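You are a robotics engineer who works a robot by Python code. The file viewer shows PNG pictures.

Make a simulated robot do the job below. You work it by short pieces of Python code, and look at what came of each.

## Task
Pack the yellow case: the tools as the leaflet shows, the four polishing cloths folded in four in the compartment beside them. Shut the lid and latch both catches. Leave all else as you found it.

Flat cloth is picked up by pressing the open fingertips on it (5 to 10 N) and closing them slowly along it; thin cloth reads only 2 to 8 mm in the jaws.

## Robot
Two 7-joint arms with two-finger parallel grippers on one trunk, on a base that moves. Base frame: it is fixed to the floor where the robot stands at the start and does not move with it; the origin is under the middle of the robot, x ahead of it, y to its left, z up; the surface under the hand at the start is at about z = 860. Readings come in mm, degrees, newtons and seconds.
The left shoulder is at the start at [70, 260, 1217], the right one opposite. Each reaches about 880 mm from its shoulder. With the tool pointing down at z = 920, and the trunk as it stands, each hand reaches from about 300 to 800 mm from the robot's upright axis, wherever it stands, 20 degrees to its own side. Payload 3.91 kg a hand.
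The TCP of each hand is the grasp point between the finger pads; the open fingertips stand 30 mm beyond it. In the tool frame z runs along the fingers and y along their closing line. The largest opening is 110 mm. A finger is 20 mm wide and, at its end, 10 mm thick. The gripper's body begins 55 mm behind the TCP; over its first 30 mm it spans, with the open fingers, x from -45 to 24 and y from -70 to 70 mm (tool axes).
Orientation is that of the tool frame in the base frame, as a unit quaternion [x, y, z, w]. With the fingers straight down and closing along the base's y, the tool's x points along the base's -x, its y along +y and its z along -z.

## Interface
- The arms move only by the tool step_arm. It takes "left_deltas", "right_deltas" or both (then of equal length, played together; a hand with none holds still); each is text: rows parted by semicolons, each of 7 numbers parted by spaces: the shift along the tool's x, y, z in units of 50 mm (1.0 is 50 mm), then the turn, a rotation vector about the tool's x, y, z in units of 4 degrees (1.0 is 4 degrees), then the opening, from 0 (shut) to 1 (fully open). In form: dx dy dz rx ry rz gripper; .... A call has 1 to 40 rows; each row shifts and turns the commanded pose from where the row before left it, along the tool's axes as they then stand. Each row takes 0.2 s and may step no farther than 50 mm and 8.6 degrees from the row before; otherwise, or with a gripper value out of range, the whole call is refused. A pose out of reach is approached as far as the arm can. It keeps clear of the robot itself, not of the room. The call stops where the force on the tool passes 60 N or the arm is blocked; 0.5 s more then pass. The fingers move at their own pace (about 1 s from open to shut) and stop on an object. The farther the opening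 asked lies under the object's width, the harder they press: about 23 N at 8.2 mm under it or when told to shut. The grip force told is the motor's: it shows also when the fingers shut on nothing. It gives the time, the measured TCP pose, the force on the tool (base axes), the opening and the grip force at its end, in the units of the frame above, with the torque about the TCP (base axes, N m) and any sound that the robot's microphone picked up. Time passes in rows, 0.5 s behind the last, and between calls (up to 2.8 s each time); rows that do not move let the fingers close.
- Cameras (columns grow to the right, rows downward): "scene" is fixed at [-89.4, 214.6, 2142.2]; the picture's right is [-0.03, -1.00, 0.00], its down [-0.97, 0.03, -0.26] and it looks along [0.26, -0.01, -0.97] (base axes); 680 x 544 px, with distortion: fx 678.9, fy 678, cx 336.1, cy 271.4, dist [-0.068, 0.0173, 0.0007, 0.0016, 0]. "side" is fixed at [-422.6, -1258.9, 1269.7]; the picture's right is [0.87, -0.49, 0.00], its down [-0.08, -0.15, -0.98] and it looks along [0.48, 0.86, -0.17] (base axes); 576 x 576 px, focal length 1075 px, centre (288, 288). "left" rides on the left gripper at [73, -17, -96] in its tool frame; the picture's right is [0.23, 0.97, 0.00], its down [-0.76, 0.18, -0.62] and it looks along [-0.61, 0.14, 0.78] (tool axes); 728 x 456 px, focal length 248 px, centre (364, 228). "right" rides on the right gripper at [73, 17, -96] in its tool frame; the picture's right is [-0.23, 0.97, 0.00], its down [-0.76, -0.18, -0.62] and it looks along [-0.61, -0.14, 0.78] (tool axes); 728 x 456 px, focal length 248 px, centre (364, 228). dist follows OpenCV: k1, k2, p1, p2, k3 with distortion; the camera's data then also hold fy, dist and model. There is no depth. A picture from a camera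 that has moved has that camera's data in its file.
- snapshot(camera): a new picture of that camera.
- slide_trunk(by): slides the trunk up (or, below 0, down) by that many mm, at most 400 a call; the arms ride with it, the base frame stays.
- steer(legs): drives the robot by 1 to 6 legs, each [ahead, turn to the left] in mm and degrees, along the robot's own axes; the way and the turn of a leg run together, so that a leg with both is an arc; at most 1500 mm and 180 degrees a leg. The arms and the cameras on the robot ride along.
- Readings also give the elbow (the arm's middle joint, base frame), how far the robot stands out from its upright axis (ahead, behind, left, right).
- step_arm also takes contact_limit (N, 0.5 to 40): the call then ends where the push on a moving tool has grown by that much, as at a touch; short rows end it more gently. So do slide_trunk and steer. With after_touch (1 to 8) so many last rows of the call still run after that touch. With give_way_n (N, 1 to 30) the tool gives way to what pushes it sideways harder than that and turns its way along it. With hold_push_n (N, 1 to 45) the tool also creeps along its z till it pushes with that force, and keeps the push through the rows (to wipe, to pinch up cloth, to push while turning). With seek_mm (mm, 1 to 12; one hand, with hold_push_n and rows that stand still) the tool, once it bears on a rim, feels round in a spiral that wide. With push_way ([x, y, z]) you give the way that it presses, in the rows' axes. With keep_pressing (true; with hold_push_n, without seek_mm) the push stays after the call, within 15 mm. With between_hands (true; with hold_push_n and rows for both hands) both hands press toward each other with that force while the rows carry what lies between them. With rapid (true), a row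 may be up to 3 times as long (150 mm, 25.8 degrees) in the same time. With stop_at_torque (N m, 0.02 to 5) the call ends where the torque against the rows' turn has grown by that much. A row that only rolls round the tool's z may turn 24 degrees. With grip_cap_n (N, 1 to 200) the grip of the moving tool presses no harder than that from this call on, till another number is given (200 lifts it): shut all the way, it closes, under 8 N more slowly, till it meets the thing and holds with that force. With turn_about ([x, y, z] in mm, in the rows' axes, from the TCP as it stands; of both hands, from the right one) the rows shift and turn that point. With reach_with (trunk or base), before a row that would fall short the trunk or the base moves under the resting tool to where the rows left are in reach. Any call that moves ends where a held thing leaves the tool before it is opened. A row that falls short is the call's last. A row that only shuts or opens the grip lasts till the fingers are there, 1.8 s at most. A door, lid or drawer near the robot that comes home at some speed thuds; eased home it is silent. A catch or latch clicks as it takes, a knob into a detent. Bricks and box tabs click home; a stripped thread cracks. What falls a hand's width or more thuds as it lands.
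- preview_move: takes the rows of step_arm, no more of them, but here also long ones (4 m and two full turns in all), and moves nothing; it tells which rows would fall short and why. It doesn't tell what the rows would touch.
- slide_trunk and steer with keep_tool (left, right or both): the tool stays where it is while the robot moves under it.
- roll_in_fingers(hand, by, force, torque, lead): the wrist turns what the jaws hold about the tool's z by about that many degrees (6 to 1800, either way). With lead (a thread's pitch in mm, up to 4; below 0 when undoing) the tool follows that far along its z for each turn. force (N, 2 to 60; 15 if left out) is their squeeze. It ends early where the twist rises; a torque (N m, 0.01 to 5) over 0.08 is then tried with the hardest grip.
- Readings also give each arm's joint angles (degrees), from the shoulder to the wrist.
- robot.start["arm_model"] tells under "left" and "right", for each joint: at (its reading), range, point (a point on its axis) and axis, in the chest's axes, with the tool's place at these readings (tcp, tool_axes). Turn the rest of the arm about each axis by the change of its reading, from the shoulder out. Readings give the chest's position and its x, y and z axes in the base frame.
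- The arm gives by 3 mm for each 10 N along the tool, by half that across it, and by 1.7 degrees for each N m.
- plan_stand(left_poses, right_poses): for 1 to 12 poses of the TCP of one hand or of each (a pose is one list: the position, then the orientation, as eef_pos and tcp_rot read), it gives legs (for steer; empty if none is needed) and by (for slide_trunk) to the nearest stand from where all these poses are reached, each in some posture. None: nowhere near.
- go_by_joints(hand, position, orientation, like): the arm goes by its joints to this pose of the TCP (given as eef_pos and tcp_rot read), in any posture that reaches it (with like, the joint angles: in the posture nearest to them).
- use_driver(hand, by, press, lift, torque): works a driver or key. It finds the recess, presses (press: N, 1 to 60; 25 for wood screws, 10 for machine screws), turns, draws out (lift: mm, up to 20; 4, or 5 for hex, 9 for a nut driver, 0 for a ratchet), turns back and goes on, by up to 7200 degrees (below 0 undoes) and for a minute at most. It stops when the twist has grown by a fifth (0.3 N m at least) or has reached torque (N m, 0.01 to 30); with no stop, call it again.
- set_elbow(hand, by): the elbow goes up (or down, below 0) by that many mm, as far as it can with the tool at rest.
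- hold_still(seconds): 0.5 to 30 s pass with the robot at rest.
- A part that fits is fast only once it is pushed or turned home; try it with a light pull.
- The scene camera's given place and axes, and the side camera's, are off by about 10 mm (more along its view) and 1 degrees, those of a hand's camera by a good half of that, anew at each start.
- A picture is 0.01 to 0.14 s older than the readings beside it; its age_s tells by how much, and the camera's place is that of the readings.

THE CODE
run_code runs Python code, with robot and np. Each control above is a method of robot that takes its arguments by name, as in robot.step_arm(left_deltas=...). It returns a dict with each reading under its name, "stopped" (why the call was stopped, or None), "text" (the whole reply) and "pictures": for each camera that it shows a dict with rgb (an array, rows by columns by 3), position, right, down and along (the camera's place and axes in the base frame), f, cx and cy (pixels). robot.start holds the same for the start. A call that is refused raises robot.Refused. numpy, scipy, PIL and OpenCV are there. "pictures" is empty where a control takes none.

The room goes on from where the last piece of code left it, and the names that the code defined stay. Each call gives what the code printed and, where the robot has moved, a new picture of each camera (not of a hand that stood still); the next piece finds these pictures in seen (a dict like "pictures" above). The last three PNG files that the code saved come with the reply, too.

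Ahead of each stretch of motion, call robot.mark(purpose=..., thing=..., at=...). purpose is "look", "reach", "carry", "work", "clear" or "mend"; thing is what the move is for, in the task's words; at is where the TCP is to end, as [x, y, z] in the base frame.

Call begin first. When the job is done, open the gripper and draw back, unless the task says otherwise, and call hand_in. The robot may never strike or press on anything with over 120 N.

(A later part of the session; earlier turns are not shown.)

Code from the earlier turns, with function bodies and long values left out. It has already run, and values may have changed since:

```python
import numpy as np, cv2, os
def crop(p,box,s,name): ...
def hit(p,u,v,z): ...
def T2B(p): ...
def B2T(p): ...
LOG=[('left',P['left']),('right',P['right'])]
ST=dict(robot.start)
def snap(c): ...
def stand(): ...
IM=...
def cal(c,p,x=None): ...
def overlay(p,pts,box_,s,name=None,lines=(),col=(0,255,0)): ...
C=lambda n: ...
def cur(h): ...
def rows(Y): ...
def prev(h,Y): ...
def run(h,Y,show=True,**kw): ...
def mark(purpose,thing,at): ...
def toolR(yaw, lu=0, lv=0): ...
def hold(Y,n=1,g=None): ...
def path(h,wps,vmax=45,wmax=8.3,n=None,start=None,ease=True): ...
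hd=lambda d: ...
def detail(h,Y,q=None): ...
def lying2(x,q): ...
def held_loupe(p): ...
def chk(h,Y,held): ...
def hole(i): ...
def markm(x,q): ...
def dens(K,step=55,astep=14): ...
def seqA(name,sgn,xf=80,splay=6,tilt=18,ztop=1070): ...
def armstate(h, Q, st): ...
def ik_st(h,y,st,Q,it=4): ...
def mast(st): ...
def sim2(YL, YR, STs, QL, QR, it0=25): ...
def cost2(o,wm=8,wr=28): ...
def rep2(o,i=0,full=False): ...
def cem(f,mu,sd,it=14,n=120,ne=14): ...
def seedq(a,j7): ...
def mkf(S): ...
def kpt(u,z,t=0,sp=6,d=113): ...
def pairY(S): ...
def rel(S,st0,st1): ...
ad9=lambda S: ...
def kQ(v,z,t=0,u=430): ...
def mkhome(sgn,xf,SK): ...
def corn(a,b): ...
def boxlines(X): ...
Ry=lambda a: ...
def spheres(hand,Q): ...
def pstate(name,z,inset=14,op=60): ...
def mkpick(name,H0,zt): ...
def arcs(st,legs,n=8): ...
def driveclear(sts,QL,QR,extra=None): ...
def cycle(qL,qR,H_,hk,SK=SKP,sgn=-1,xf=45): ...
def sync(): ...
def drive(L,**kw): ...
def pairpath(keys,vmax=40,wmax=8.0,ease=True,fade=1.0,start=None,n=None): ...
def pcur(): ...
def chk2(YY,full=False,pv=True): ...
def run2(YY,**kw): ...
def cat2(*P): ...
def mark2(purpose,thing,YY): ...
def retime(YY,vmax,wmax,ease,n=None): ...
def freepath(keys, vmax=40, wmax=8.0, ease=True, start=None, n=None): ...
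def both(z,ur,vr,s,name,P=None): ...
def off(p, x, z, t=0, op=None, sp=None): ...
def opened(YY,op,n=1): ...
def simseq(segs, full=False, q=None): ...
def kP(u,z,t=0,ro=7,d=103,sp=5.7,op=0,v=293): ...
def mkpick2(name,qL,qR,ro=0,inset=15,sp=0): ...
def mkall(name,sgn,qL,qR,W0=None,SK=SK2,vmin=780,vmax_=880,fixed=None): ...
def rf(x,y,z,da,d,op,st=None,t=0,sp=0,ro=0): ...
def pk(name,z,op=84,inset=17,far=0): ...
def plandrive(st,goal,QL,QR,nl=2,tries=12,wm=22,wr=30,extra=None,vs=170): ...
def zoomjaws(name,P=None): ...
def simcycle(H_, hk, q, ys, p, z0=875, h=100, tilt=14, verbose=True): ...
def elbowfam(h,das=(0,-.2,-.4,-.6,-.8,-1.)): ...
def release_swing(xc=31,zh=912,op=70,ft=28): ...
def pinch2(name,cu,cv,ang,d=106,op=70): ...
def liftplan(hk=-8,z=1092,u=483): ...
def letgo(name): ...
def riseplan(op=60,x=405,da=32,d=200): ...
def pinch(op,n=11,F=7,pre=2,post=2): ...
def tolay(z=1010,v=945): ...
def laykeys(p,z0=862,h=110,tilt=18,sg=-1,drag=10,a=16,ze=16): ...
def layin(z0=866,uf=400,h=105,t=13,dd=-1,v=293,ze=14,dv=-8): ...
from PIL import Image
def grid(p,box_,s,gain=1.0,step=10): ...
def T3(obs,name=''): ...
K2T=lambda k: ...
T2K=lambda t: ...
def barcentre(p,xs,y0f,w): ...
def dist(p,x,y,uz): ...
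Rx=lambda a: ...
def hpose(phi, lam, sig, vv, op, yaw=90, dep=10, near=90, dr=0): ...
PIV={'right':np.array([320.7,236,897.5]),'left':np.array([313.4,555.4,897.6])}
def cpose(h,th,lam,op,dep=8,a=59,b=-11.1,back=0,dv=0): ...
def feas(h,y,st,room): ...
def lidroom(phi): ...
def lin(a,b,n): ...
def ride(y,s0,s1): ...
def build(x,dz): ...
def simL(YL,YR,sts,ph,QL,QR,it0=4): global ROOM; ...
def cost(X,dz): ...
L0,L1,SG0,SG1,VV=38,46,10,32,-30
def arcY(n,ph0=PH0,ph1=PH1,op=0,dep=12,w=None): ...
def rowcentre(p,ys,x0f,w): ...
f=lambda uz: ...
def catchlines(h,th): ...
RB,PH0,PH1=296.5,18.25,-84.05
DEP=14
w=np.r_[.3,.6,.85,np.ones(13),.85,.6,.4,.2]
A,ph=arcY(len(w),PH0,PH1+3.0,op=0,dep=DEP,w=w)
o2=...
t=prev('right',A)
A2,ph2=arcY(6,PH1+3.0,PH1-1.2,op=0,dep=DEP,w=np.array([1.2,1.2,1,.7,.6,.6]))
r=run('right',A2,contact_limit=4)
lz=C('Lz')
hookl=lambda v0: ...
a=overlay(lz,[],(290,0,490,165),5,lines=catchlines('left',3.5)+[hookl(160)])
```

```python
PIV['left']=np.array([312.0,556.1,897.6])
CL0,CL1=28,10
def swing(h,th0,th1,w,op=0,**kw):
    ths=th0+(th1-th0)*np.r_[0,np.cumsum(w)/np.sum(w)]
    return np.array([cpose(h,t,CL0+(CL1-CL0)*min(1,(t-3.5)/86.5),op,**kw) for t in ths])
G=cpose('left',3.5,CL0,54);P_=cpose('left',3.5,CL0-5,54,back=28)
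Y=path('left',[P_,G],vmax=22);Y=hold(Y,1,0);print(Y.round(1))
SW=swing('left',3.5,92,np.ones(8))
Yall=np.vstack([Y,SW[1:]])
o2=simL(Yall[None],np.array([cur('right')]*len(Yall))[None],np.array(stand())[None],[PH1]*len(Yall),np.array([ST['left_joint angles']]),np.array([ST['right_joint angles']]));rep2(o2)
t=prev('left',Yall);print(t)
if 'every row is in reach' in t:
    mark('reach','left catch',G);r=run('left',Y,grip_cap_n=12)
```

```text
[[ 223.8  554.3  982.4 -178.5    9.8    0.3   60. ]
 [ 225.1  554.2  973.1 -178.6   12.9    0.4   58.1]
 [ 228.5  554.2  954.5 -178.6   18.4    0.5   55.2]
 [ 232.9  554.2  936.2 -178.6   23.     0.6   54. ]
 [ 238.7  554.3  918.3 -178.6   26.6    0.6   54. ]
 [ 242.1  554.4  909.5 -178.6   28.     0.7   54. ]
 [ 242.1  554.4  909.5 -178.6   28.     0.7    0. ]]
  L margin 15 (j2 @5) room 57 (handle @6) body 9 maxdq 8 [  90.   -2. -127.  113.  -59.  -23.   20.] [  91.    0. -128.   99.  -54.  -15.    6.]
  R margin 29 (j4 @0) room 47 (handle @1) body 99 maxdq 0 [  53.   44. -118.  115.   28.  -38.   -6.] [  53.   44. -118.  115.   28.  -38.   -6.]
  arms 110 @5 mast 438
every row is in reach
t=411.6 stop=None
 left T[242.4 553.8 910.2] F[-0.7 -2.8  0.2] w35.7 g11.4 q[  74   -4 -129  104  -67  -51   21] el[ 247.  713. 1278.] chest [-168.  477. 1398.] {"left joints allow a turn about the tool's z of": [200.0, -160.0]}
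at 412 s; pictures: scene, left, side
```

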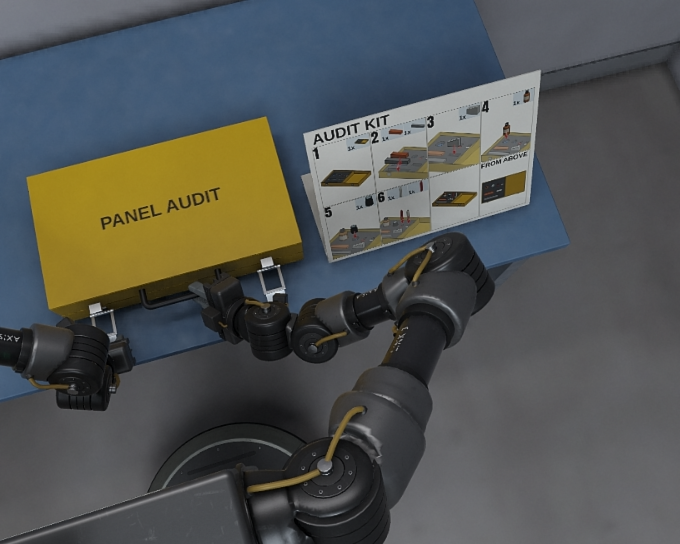

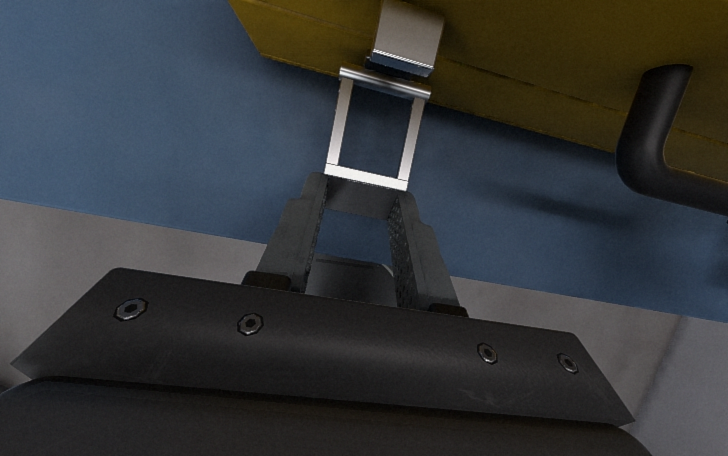

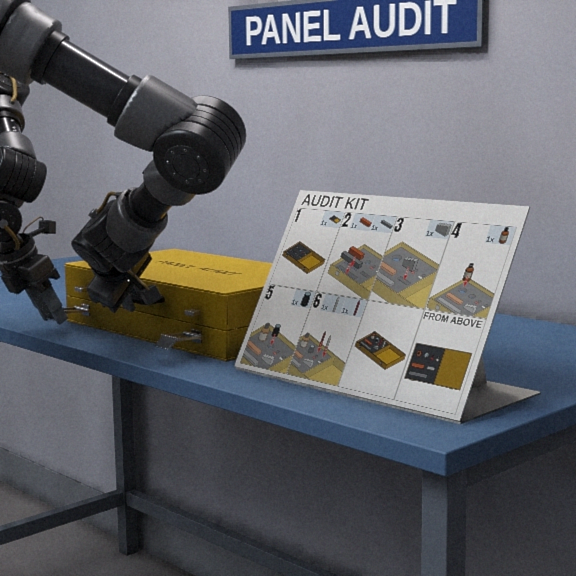

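```python
SW=swing('left',3.5,68,np.array([.5,1,1,1,1,1,.5]));SW[1:,1]-=.6
mark('work','left catch',cpose('left',90,CL1,0));r=run('left',SW)
```

```text
t=413.4 stop=None
 left T[274.3 554.6 968.6] F[-0.5  0.2 -2.7] w36.0 g12.1 q[  84    3 -120  104  -65  -28    9] el[ 262.  752. 1340.] chest [-168.  477. 1398.] {"left joints allow a turn about the tool's z of": [190.0, -170.0]}
at 413 s; pictures: scene, left, side
```

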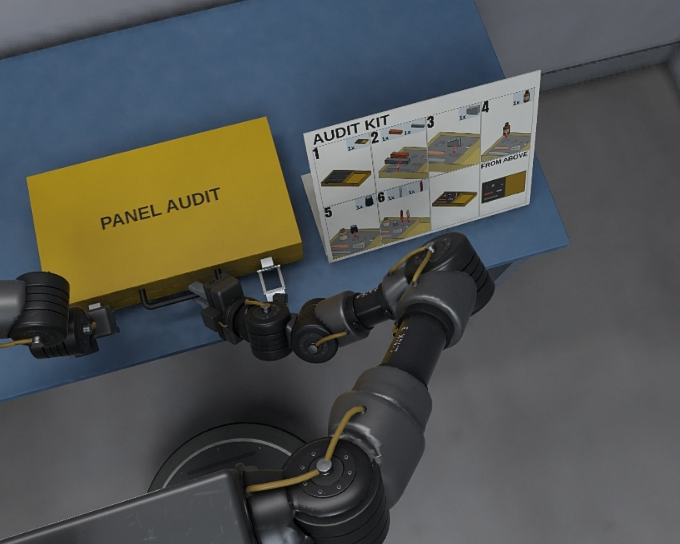

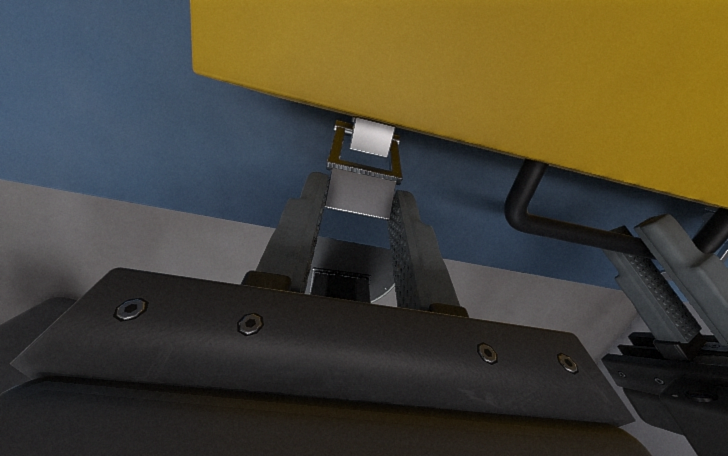

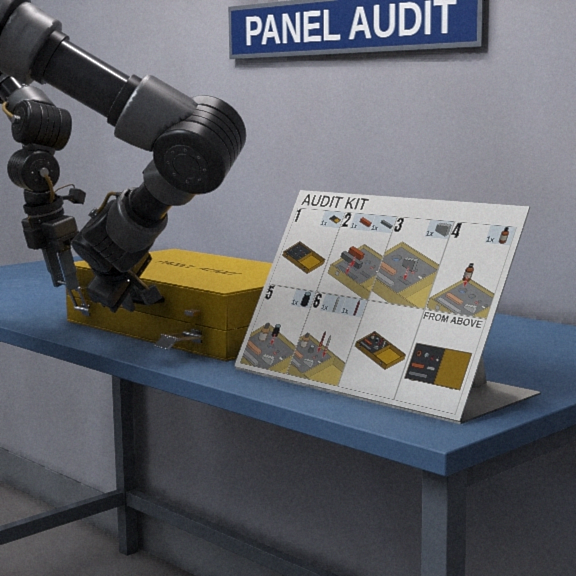

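```python
p=cal('left',seen['left'])
ims=[]
for th in(64,68,72):
    q=dict(p);q['rgb']=np.clip(p['rgb']*1.5,0,255).astype(np.uint8);ims.append(overlay(q,[],(310,105,420,230),4.5,lines=catchlines('left',th)))
Image.fromarray(np.hstack(ims)).save('a.png')
```

```text
at 413 s; pictures: a.png
```

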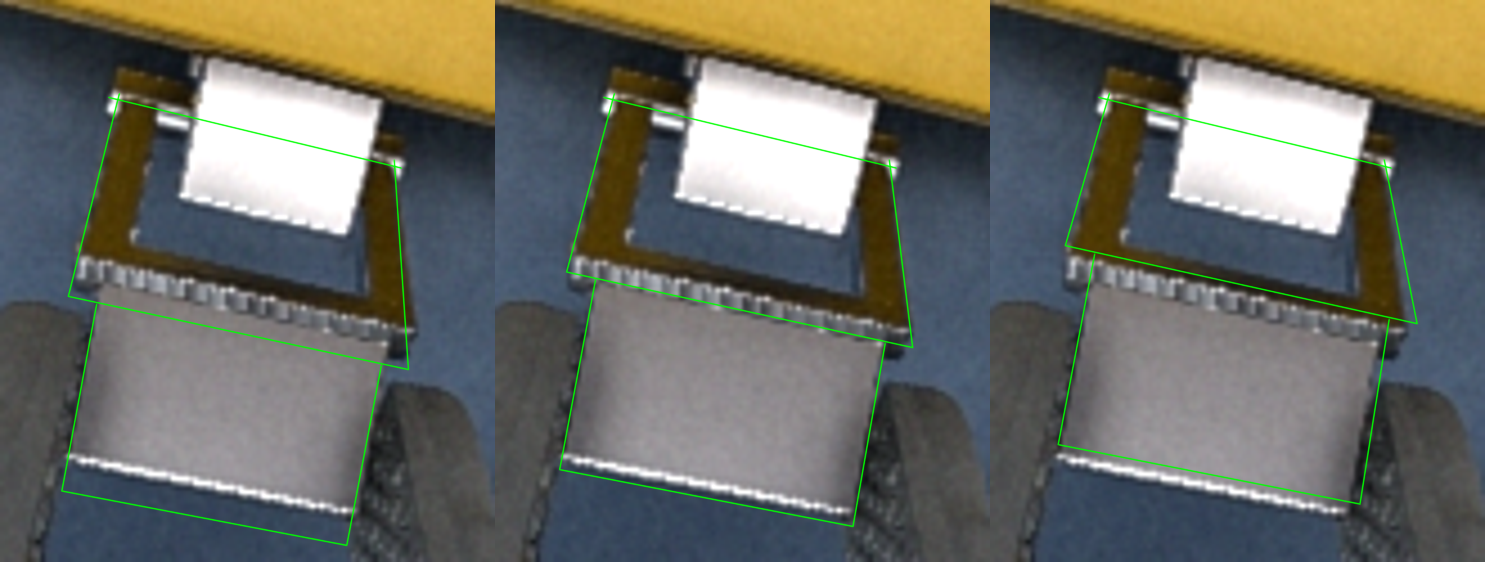

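```python
SW2=swing('left',68,95,np.array([1.3,1.3,1.1,.9,.8,.7,.6]),a=58.2);SW2[:,1]-=.6;SW2[0]=SW[-1]
r=run('left',SW2,contact_limit=9,grip_cap_n=18);print([l for l in r['text'].split('\n') if 'sound' in l.lower() or 'click' in l.lower() or 'heard' in l.lower()]);print(SW2[:,:3].round(1))
```

```text
t=415.7 stop=stopped in row 7 (left hand): the force on the tool changed by as much as was asked; the commanded pose now lies on the row's line, as far along as the tool got
 left T[298.4 555.3 977.6] F[-3.5  1.2 -0.9] w35.7 g18.1 q[  85    4 -117   98  -64  -18    1] el[ 263.  761. 1350.] chest [-168.  477. 1398.] {"left joints allow a turn about the tool's z of": [180.0, -170.0], 'heard': 'click', 'stopped in row 7 (left hand)': "the force on the tool changed by as much as was asked; the commanded pose now lies on the row's line, as far along as the tool got"}
['heard: click']
[[274.1 554.6 969.4]
 [279.5 554.7 971.5]
 [284.8 554.8 973.9]
 [289.4 554.9 975.5]
 [293.3 555.  976.6]
 [296.8 555.1 977.4]
 [299.7 555.2 977.9]
 [302.2 555.3 978.2]]
at 416 s; pictures: scene, left, side
```

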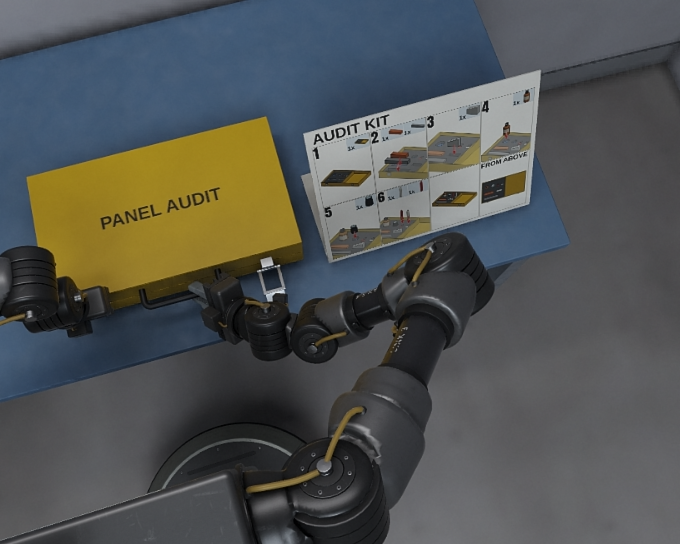

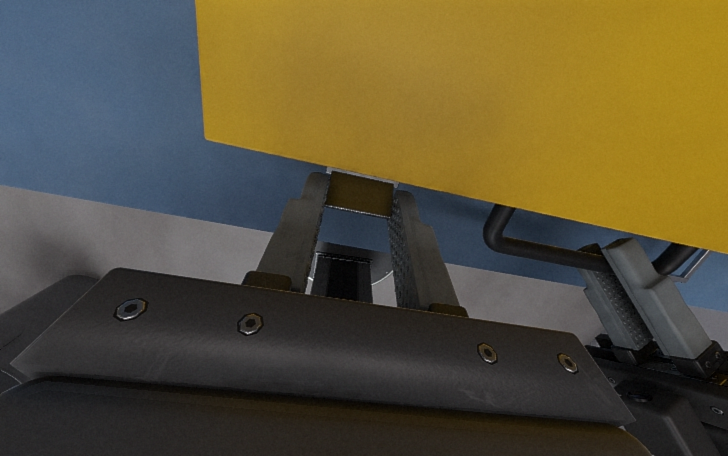

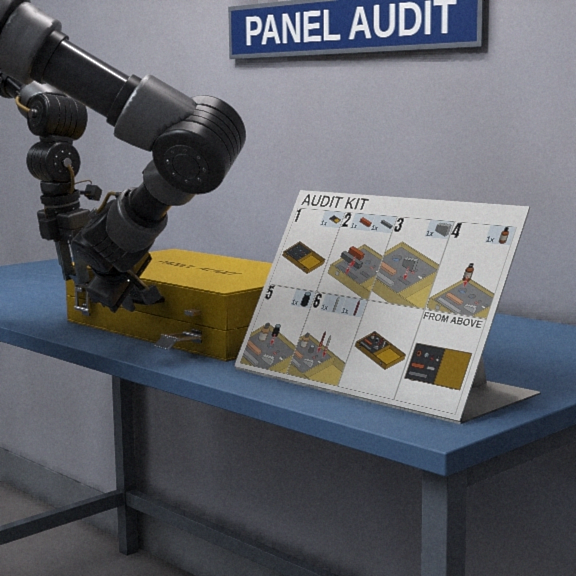

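```python
yl=cur('left');yr=cur('right');zr=toolR(*yr[3:6])[:,2]
def planR(x):
    lam,back,dzv,duv,fy,fl=x
    o1=yr.copy();o1[6]=22
    a=yr.copy();a[:3]-=32*zr;a[6]=26
    e=cpose('right',3.5,lam,54,back=back)
    m=a+(e-a)*.5;m[2]+=dzv;m[0]+=duv;m[3]=a[3]+(e[3]-a[3])*fy;m[4:6]=a[4:6]+(e[4:6]-a[4:6])*fl;m[6]=44
    return np.vstack([yr,path('right',[a,m,e],vmax=30,wmax=7.8,start=o1)])
def planL(N):
    o1=yl.copy();o1[6]=52
    a=o1.copy();a[0]-=4;a[2]+=30;a[6]=56
    e=yl.copy();e[:3]=[255,590,1075];e[3]=-165;e[4]=6;e[6]=70
    Y=np.vstack([yl,path('left',[a,e],vmax=25,start=o1)]);return hold(Y,N+1-len(Y))
for x in([22,45,10,0,.5,.5],[22,45,10,0,.7,.4],[22,45,10,0,.3,.7],[15,55,10,0,.5,.5],[15,55,15,10,.6,.5]):
    YR=planR(x);YL=planL(len(YR)-1);Rall=np.vstack([YR,lin(YR[-1],cpose('right',3.5,CL0,54),3),swing('right',3.5,92,np.ones(6))[1:]]);Lall=hold(YL,len(Rall)-len(YL))
    o2=simL(Lall[None],Rall[None],np.array(stand())[None],[PH1]*len(Rall),np.array([ST['left_joint angles']]),np.array([ST['right_joint angles']]));print(x,len(YR)-1);rep2(o2);print('  j5',o2['QR'][0,:,4].round().astype(int).tolist(),'\n  j6',o2['QR'][0,:,5].round().astype(int).tolist())
```

```text
[22, 45, 10, 0, 0.5, 0.5] 15
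  L margin 11 (j5 @7) room 58 (lid @1) body 32 maxdq 7 [  85.    4. -117.   98.  -64.  -18.    1.] [  95.   11. -110.  117.  -73.  -10.   27.]
  R margin 15 (j3 @15) room 47 (handle @0) body 83 maxdq 9 [  53.   44. -117.  115.   27.  -38.   -5.] [  93.   33. -133.  113.  -48.  -23.  -14.]
  arms 111 @0 mast 438
  j5 [27, 27, 28, 29, 26, 22, 16, 10, 2, -6, -14, -22, -30, -36, -41, -43, -39, -34, -27, -36, -42, -45, -46, -47, -48] 
  j6 [-38, -38, -39, -39, -42, -45, -49, -52, -54, -56, -57, -57, -57, -56, -55, -54, -56, -59, -61, -56, -50, -44, -37, -29, -23]
[22, 45, 10, 0, 0.7, 0.4] 16
  L margin 11 (j5 @7) room 58 (lid @1) body 32 maxdq 7 [  85.    4. -117.   98.  -64.  -18.    1.] [  95.   11. -110.  117.  -73.  -10.   27.]
  R margin 15 (j3 @16) room 47 (handle @0) body 84 maxdq 13 [  53.   44. -117.  115.   27.  -38.   -5.] [  93.   33. -133.  113.  -48.  -23.  -14.]
  arms 111 @0 mast 438
  j5 [27, 27, 28, 30, 29, 27, 25, 23, 20, 17, 13, 7, -2, -14, -27, -39, -44, -39, -34, -27, -36, -42, -45, -46, -47, -48] 
  j6 [-38, -38, -39, -38, -39, -41, -42, -44, -46, -48, -50, -53, -55, -57, -57, -55, -54, -56, -59, -61, -56, -50, -44, -37, -29, -23]
[22, 45, 10, 0, 0.3, 0.7] 16
  L margin 11 (j5 @7) room 58 (lid @1) body 32 maxdq 7 [  85.    4. -117.   98.  -64.  -18.    1.] [  95.   11. -110.  117.  -73.  -10.   27.]
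  R margin 16 (j3 @16) room 47 (handle @0) body 82 maxdq 16 [  53.   44. -117.  115.   27.  -38.   -5.] [  92.   33. -132.  113.  -49.  -23.  -15.]
  arms 111 @0 mast 438
  j5 [27, 27, 28, 28, 21, 11, -3, -19, -31, -37, -41, -44, -46, -46, -46, -45, -44, -40, -34, -27, -37, -42, -45, -47, -48, -49] 
  j6 [-38, -38, -39, -40, -46, -52, -56, -58, -58, -57, -56, -55, -54, -54, -54, -54, -54, -56, -59, -61, -56, -51, -44, -37, -29, -23]
[15, 55, 10, 0, 0.5, 0.5] 15
  L margin 11 (j5 @7) room 58 (lid @1) body 32 maxdq 7 [  85.    4. -117.   98.  -64.  -18.    1.] [  95.   11. -110.  117.  -73.  -10.   27.]
  R margin 14 (j3 @18) room 47 (handle @0) body 83 maxdq 10 [  53.   44. -117.  115.   27.  -38.   -5.] [  93.   33. -133.  113.  -47.  -23.  -14.]
  arms 111 @0 mast 438
  j5 [27, 27, 28, 28, 23, 17, 10, 1, -8, -17, -24, -31, -36, -40, -44, -46, -42, -37, -26, -36, -41, -44, -46, -47, -47] 
  j6 [-38, -38, -39, -39, -42, -46, -48, -50, -51, -52, -51, -49, -47, -45, -43, -41, -48, -55, -61, -56, -50, -44, -37, -29, -23]
[15, 55, 15, 10, 0.6, 0.5] 16
  L margin 11 (j5 @7) room 58 (lid @1) body 32 maxdq 7 [  85.    4. -117.   98.  -64.  -18.    1.] [  95.   11. -110.  117.  -73.  -10.   27.]
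  R margin 15 (j3 @19) room 47 (handle @0) body 83 maxdq 10 [  53.   44. -117.  115.   27.  -38.   -5.] [  93.   33. -133.  113.  -48.  -23.  -14.]
  arms 111 @0 mast 438
  j5 [27, 27, 28, 28, 24, 19, 14, 8, 1, -7, -15, -22, -29, -34, -39, -44, -46, -42, -37, -26, -36, -41, -44, -46, -47, -48] 
  j6 [-38, -38, -39, -39, -41, -43, -46, -48, -49, -50, -50, -49, -48, -47, -45, -42, -41, -48, -55, -61, -56, -50, -44, -37, -29, -23]
at 416 s; pictures: none, as the robot has not moved
```

```python
def planL(N):
    o1=yl.copy();o1[6]=52
    a=o1.copy();a[0]-=5;a[2]+=30;a[6]=56
    e=yl.copy();e[:3]=[235,580,1060];e[4]=8;e[6]=70
    Y=np.vstack([yl,path('left',[a,e],vmax=22,start=o1)]);return hold(Y,N+1-len(Y))
YR=planR([22,45,10,0,.5,.5]);YL=planL(len(YR)-1)
tips=np.array([y[:3]+30*toolR(*y[3:6])[:,2] for y in YR]);print(tips.round().astype(int).tolist())
ROOM=lidroom(PH1);YY=[YL,YR];o=chk2(YY,pv=False)
t=robot.preview_move(left_deltas=rows(YL),right_deltas=rows(YR))['text'];print(t)
if 'every row is in reach' in t and o['mgL'].min()>5:
    k=3
    mark('reach','right catch',YR[-1]);r=run2(YY)
```

```text
[[302, 375, 932], [302, 375, 932], [293, 368, 942], [279, 347, 951], [275, 334, 951], [273, 326, 950], [271, 318, 949], [269, 311, 948], [267, 303, 947], [265, 293, 946], [262, 282, 944], [258, 271, 941], [255, 261, 936], [252, 250, 932], [249, 240, 927], [247, 234, 924]]
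15 rows
  L margin 12 (j5 @13) room 58 (lid @1) body 32 maxdq 4 [  85.    4. -117.   98.  -64.  -18.    1.] [  94.    8. -112.  121.  -72.  -15.   19.]
  R margin 15 (j3 @15) room 47 (handle @0) body 83 maxdq 8 [  53.   44. -117.  115.   27.  -38.   -5.] [  85.   32. -139.  127.  -43.  -54.   -7.]
  arms 111 @0 mast 438
every row is in reach
t=419.6 stop=None
 left T[ 234.   580.1 1059.1] F[-0.1 -0.3 -0.1] w68.7 g0.2 q[  96    6 -116  122  -68  -16   21] el[ 264.  777. 1424.]
 right T[236.6 233.6 952.2] F[-0.1  0.5  0.6] w54.9 g0.0 q[  77   39 -125  127  -55  -54   -9] el[ 228.   21. 1312.] chest [-168.  477. 1397.] {"left joints allow a turn about the tool's z of": [190.0, -150.0], "right joints allow a turn about the tool's z of": [180.0, -160.0]}
 pair [243.1 407.1 976.9  91.5 346.5  15.2  -0.1  70.   -0.1]
at 420 s; pictures: scene, right, left, side
```

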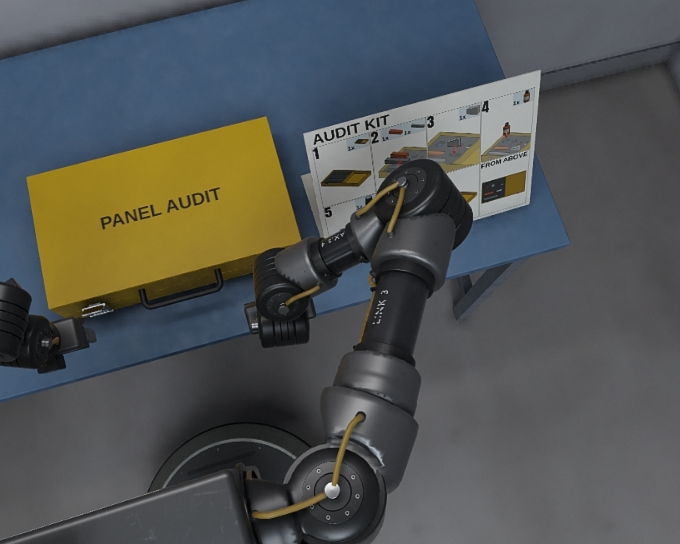

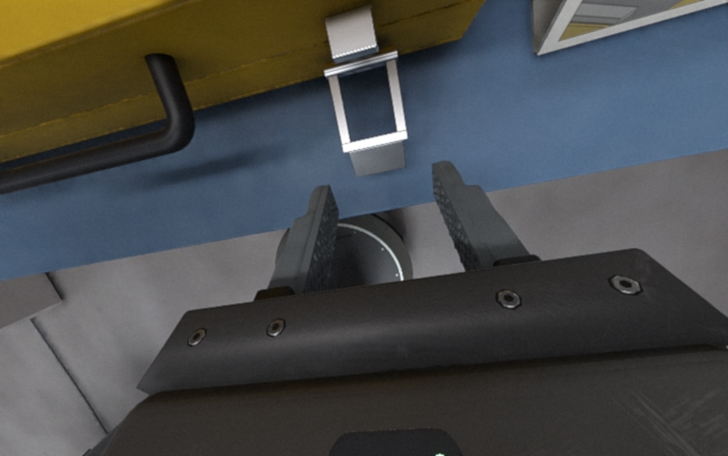

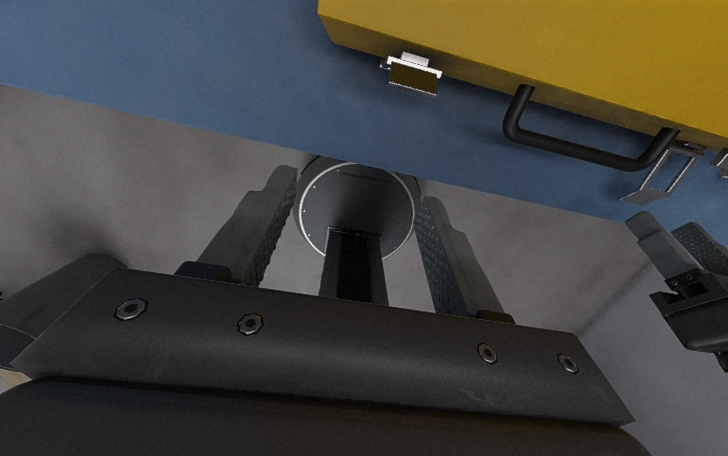

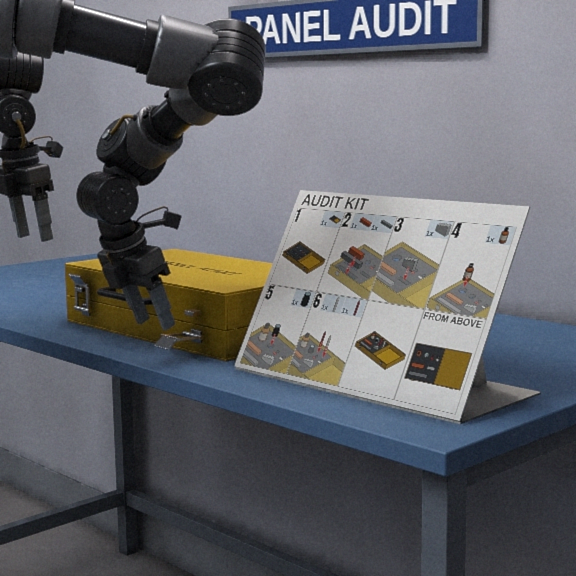

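```python
p=cal('right',seen['right']);q=cal('left',seen['left'])
a=overlay(p,[],(300,0,440,190),4.5,lines=catchlines('right',3.5));b=overlay(q,[],(350,20,470,120),8.55,lines=catchlines('left',90))
Image.fromarray(np.hstack([a,b[:len(a)]])).save('a.png')
for nm,(x,y),z in (('outer L',(342.5,151),901),('outer R',(407.5,138),901),('pin L',(324.5,73.5),897.5),('pin R',(398,55),897.5),('tab L',(357,176.5),887),('tab R',(405.5,167),887)): print(nm,B2T(hit(p,x,y,z)).round(1))
```

```text
outer L [272.6 256.3 901. ]
outer R [272.7 214.2 901. ]
pin L [319.2 258.5 897.5]
pin R [319.4 213.3 897.5]
tab L [254.1 251.9 887. ]
tab R [254.6 217.  887. ]
at 420 s; pictures: a.png
```

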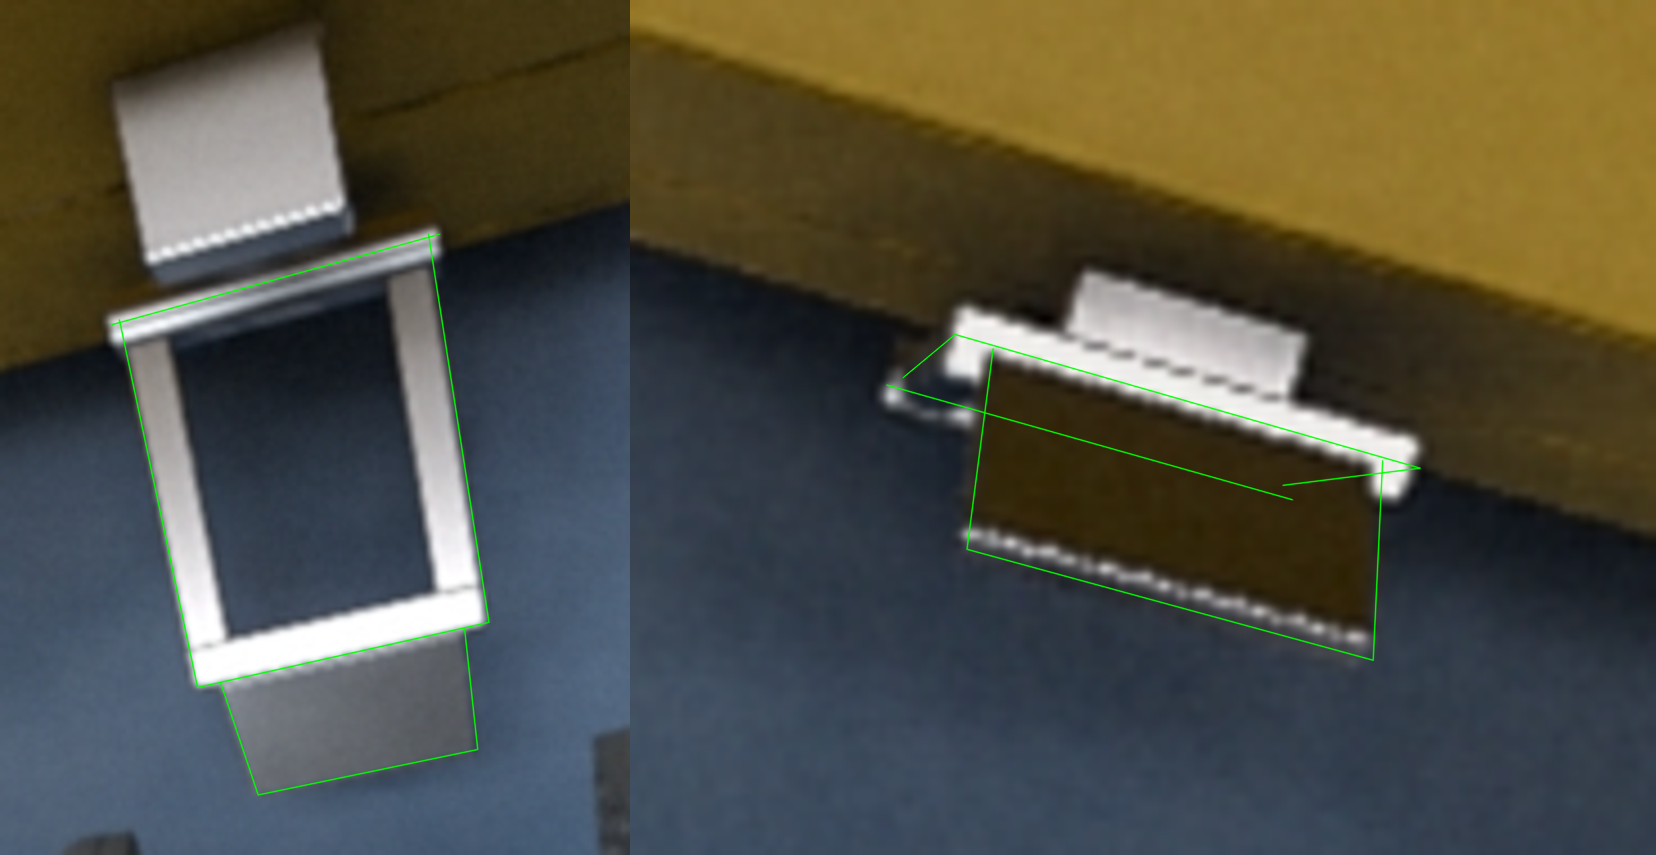

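```python
PIV['right']=np.array([320.0,236.0,897.5])
G=cpose('right',3.5,CL0,54)
Y=path('right',[G],vmax=20);Y=hold(Y,1,0);print(Y.round(1))
SW=swing('right',3.5,68,np.array([.5,1,1,1,1,1,.5]))
t=prev('right',np.vstack([Y,SW[1:],swing('right',68,94,np.ones(3))[1:]]));print(t)
if 'every row is in reach' in t:
    mark('reach','right catch',G);r=run('right',Y,grip_cap_n=12)
    if 34<r['right_grip_width']<37.5 and np.linalg.norm(r['right_ft_force'])<7:
        k=np.linspace(0,1,len(SW))[:,None];SW=(1-k)*SW+k*swing('right',3.5,68,np.array([.5,1,1,1,1,1,.5]),a=58.3)
        mark('work','right catch',cpose('right',90,CL1,0));r=run('right',SW)
```

```text
[[236.6 233.6 952.2 181.5  21.8   0.6  54. ]
 [238.9 233.7 945.1 181.4  22.8   0.6  54. ]
 [243.4 233.9 930.8 181.4  24.9   0.7  54. ]
 [247.9 234.2 916.6 181.4  27.    0.7  54. ]
 [250.1 234.3 909.4 181.4  28.    0.7  54. ]
 [250.1 234.3 909.4 181.4  28.    0.7   0. ]]
every row is in reach
t=422.1 stop=None
 right T[250.1 234.6 909.4] F[-0.7  0.9  0.8] w35.7 g11.1 q[  68   41 -124  119  -34  -62  -32] el[ 203.    6. 1270.] chest [-168.  477. 1397.] {"right joints allow a turn about the tool's z of": [360.0, -150.0]}
t=424.1 stop=None
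 right T[282.8 235.1 967.6] F[-0.3  0.5 -2.2] w36.0 g12.1 q[  81   39 -119  118  -58  -35  -15] el[ 233.   20. 1336.] chest [-168.  477. 1397.] {"right joints allow a turn about the tool's z of": [190.0, -160.0]}
at 424 s; pictures: scene, right, side
```

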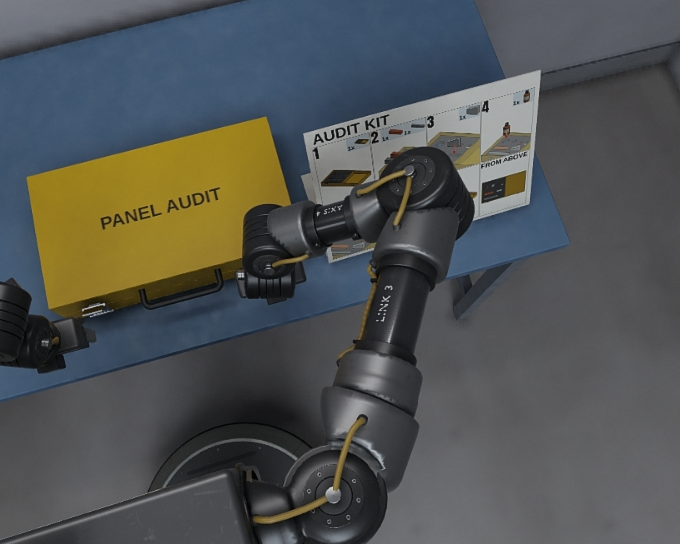

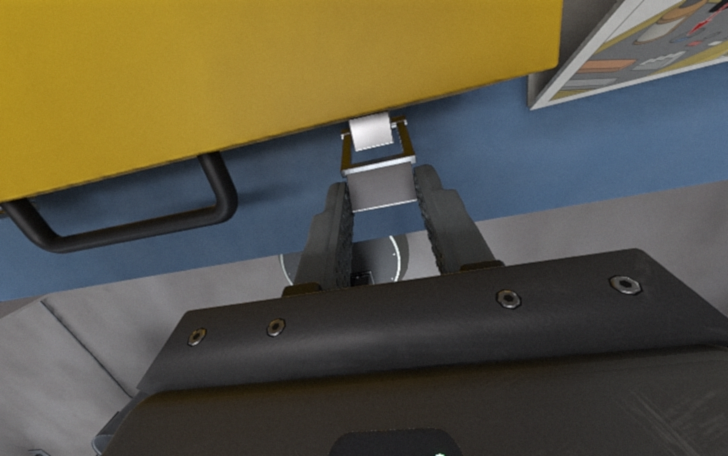

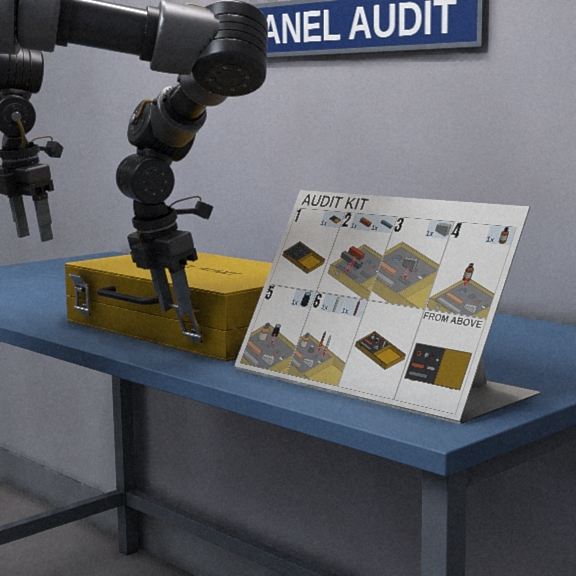

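```python
SW2=swing('right',68,94,np.array([1.3,1.3,1.1,.9,.8,.7,.6]),a=57.8);SW2[0]=SW[-1]
r=run('right',SW2,contact_limit=8,grip_cap_n=18);print(r.get('heard'));print(SW2[:,:3].round(1))
```

```text
t=426.6 stop=stopped in row 7 (right hand): the force on the tool changed by as much as was asked; the commanded pose now lies on the row's line, as far along as the tool got
 right T[306.8 235.2 976.2] F[-0.6 -0.4  0.3] w35.7 g18.0 q[  84   38 -117  112  -60  -25  -18] el[ 238.   26. 1348.] chest [-168.  477. 1397.] {"right joints allow a turn about the tool's z of": [190.0, -160.0], 'heard': 'click', 'stopped in row 7 (right hand)': "the force on the tool changed by as much as was asked; the commanded pose now lies on the row's line, as far along as the tool got"}
click
[[282.3 235.1 968.7]
 [287.4 235.2 970.9]
 [292.5 235.3 973.2]
 [296.9 235.4 974.9]
 [300.6 235.5 976. ]
 [304.  235.6 976.7]
 [306.8 235.7 977.3]
 [309.1 235.7 977.6]]
at 427 s; pictures: scene, right, side
```

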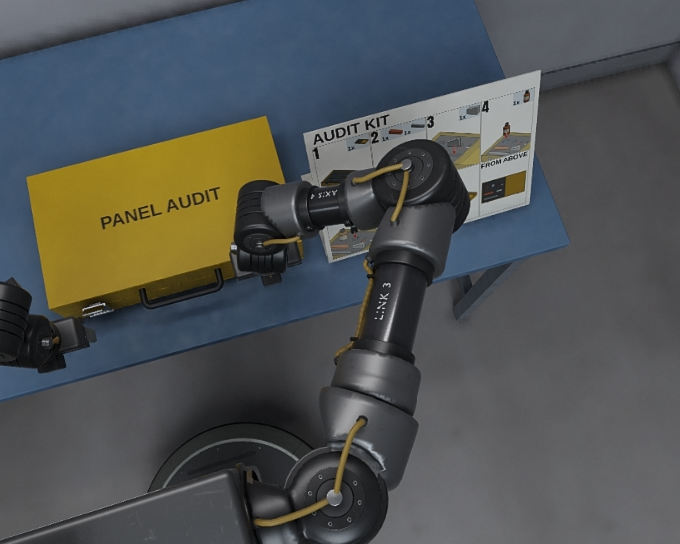

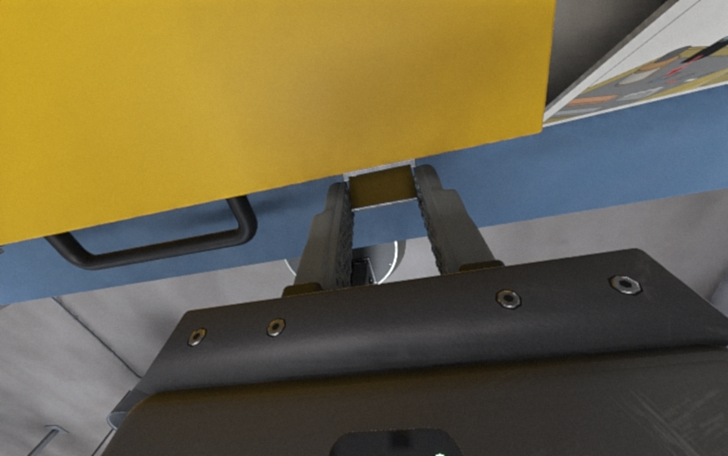

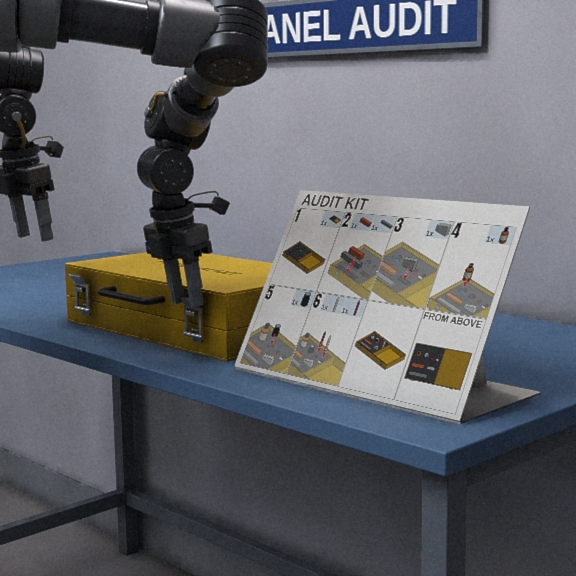

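```python
yr=cur('right');o1=yr.copy();o1[6]=52
a=o1.copy();a[0]-=5;a[2]+=30;a[6]=56
e=yr.copy();e[:3]=[248,240,1062];e[4]=6;e[6]=70
Y=np.vstack([yr,path('right',[a,e],vmax=22,start=o1)])
ROOM=lidroom(PH1);o=chk2([np.array([cur('left')]*len(Y)),Y],pv=False);t=prev('right',Y);print(t)
if 'every row is in reach' in t and o['drR'].min()>20:
    mark('clear','right catch',e);r=run('right',Y,grip_cap_n=200);print(r.get('heard'))
```

```text
8 rows
  L margin 16 (j5 @4) room 160 (lid @0) body 37 maxdq 0 [  96.    6. -116.  121.  -68.  -16.   21.] [  96.    6. -116.  121.  -68.  -16.   21.]
  R margin 13 (j4 @8) room 56 (lid @0) body 91 maxdq 4 [  84.   38. -117.  112.  -60.  -25.  -18.] [  94.   39. -115.  131.  -71.  -18.    1.]
  arms 174 @8 mast 438
every row is in reach
t=428.9 stop=None
 right T[ 247.5  240.9 1062.4] F[0.4 0.2 0.4] w68.7 g0.1 q[  94   39 -114  132  -72  -19    2] el[ 239.   21. 1405.] chest [-168.  477. 1397.] {"right joints allow a turn about the tool's z of": [170.0, -170.0]}
None
at 429 s; pictures: scene, right, side
```

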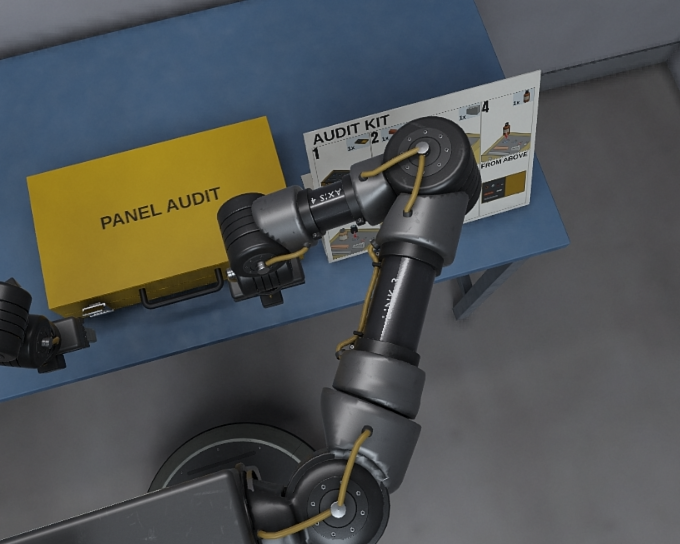

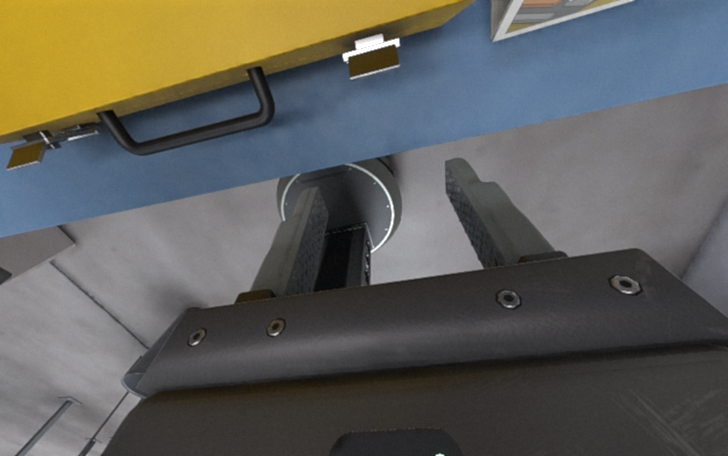

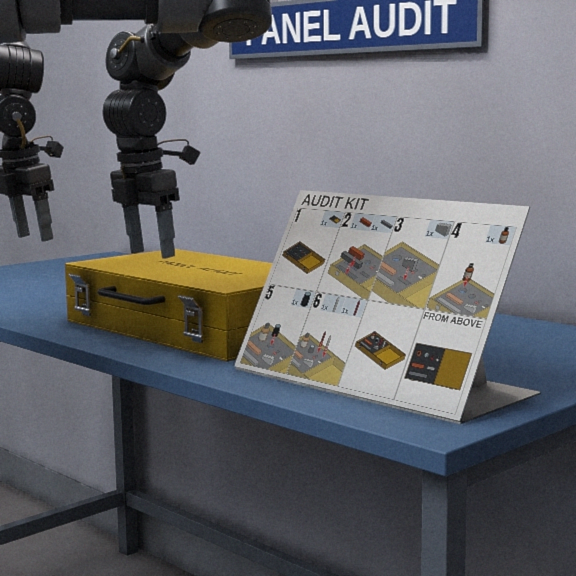

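```python
p=cal('right',seen['right']);q=cal('left',snap('left'))
a=overlay(p,[],(325,15,420,95),6,lines=catchlines('right',90));b=overlay(q,[],(365,30,460,110),6,lines=catchlines('left',90))
Image.fromarray(np.hstack([b,a])).save('a.png')
Image.fromarray(grid(seen['side'],(50,240,270,370),5,1.4,1000)).save('b.png')
s0=IM['Sd'][1]['rgb'];s1=seen['side']['rgb'];Image.fromarray(np.hstack([s0,s1])).save('c.png')
for nm,bx in(('leaflet',(300,195,520,400)),('case base',(190,335,245,365))):
    A=cv2.cvtColor(s0[bx[1]:bx[3],bx[0]:bx[2]],cv2.COLOR_RGB2GRAY).astype(np.float32);B=cv2.cvtColor(s1[bx[1]:bx[3],bx[0]:bx[2]],cv2.COLOR_RGB2GRAY).astype(np.float32);print(nm,cv2.phaseCorrelate(A,B))
```

```text
leaflet ((0.4958107036364652, 0.00869638991449051), 0.9122571410661863)
case base ((0.16204732144079514, 0.015433811378391837), 0.7775189452701144)
at 429 s; pictures: a.png, b.png, c.png
```

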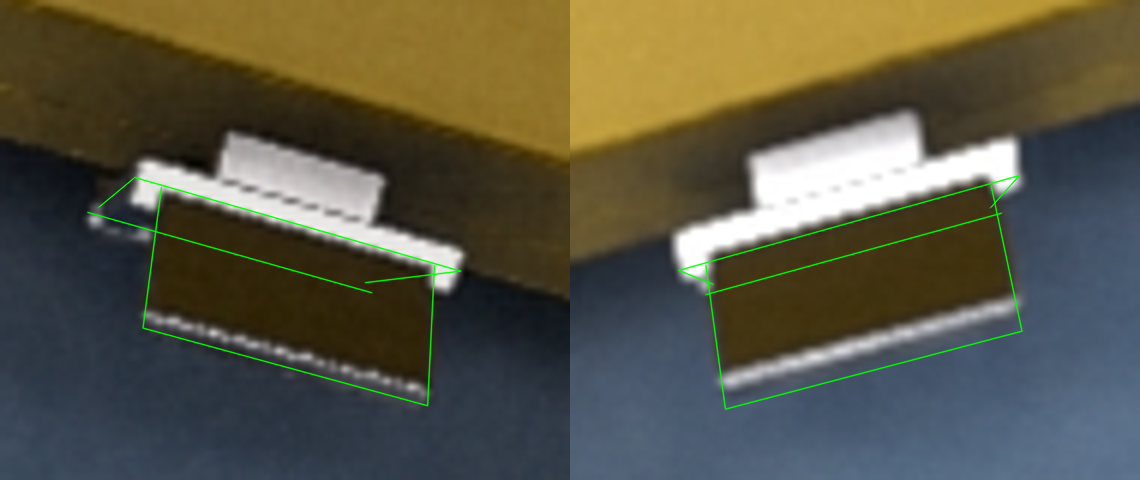

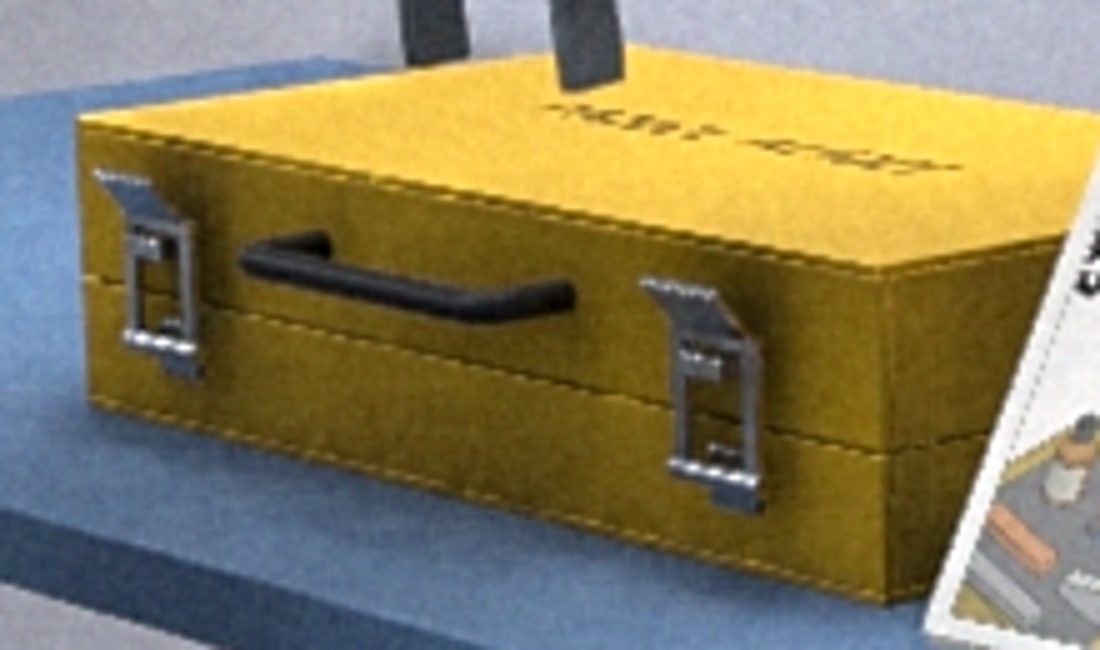

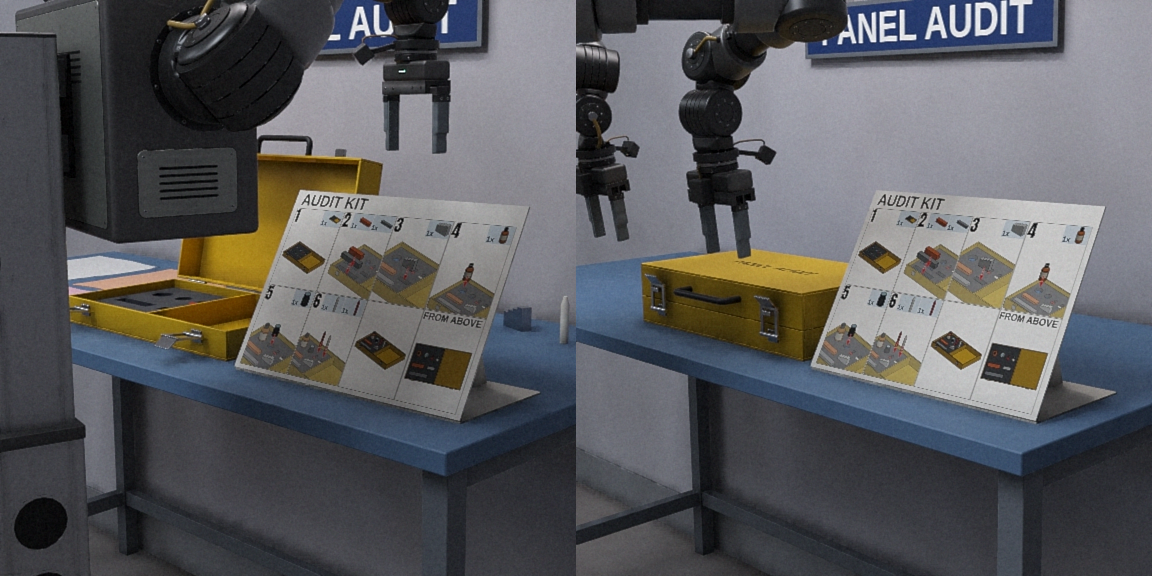

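Request:
hand_in()

```text
Handed in.
```

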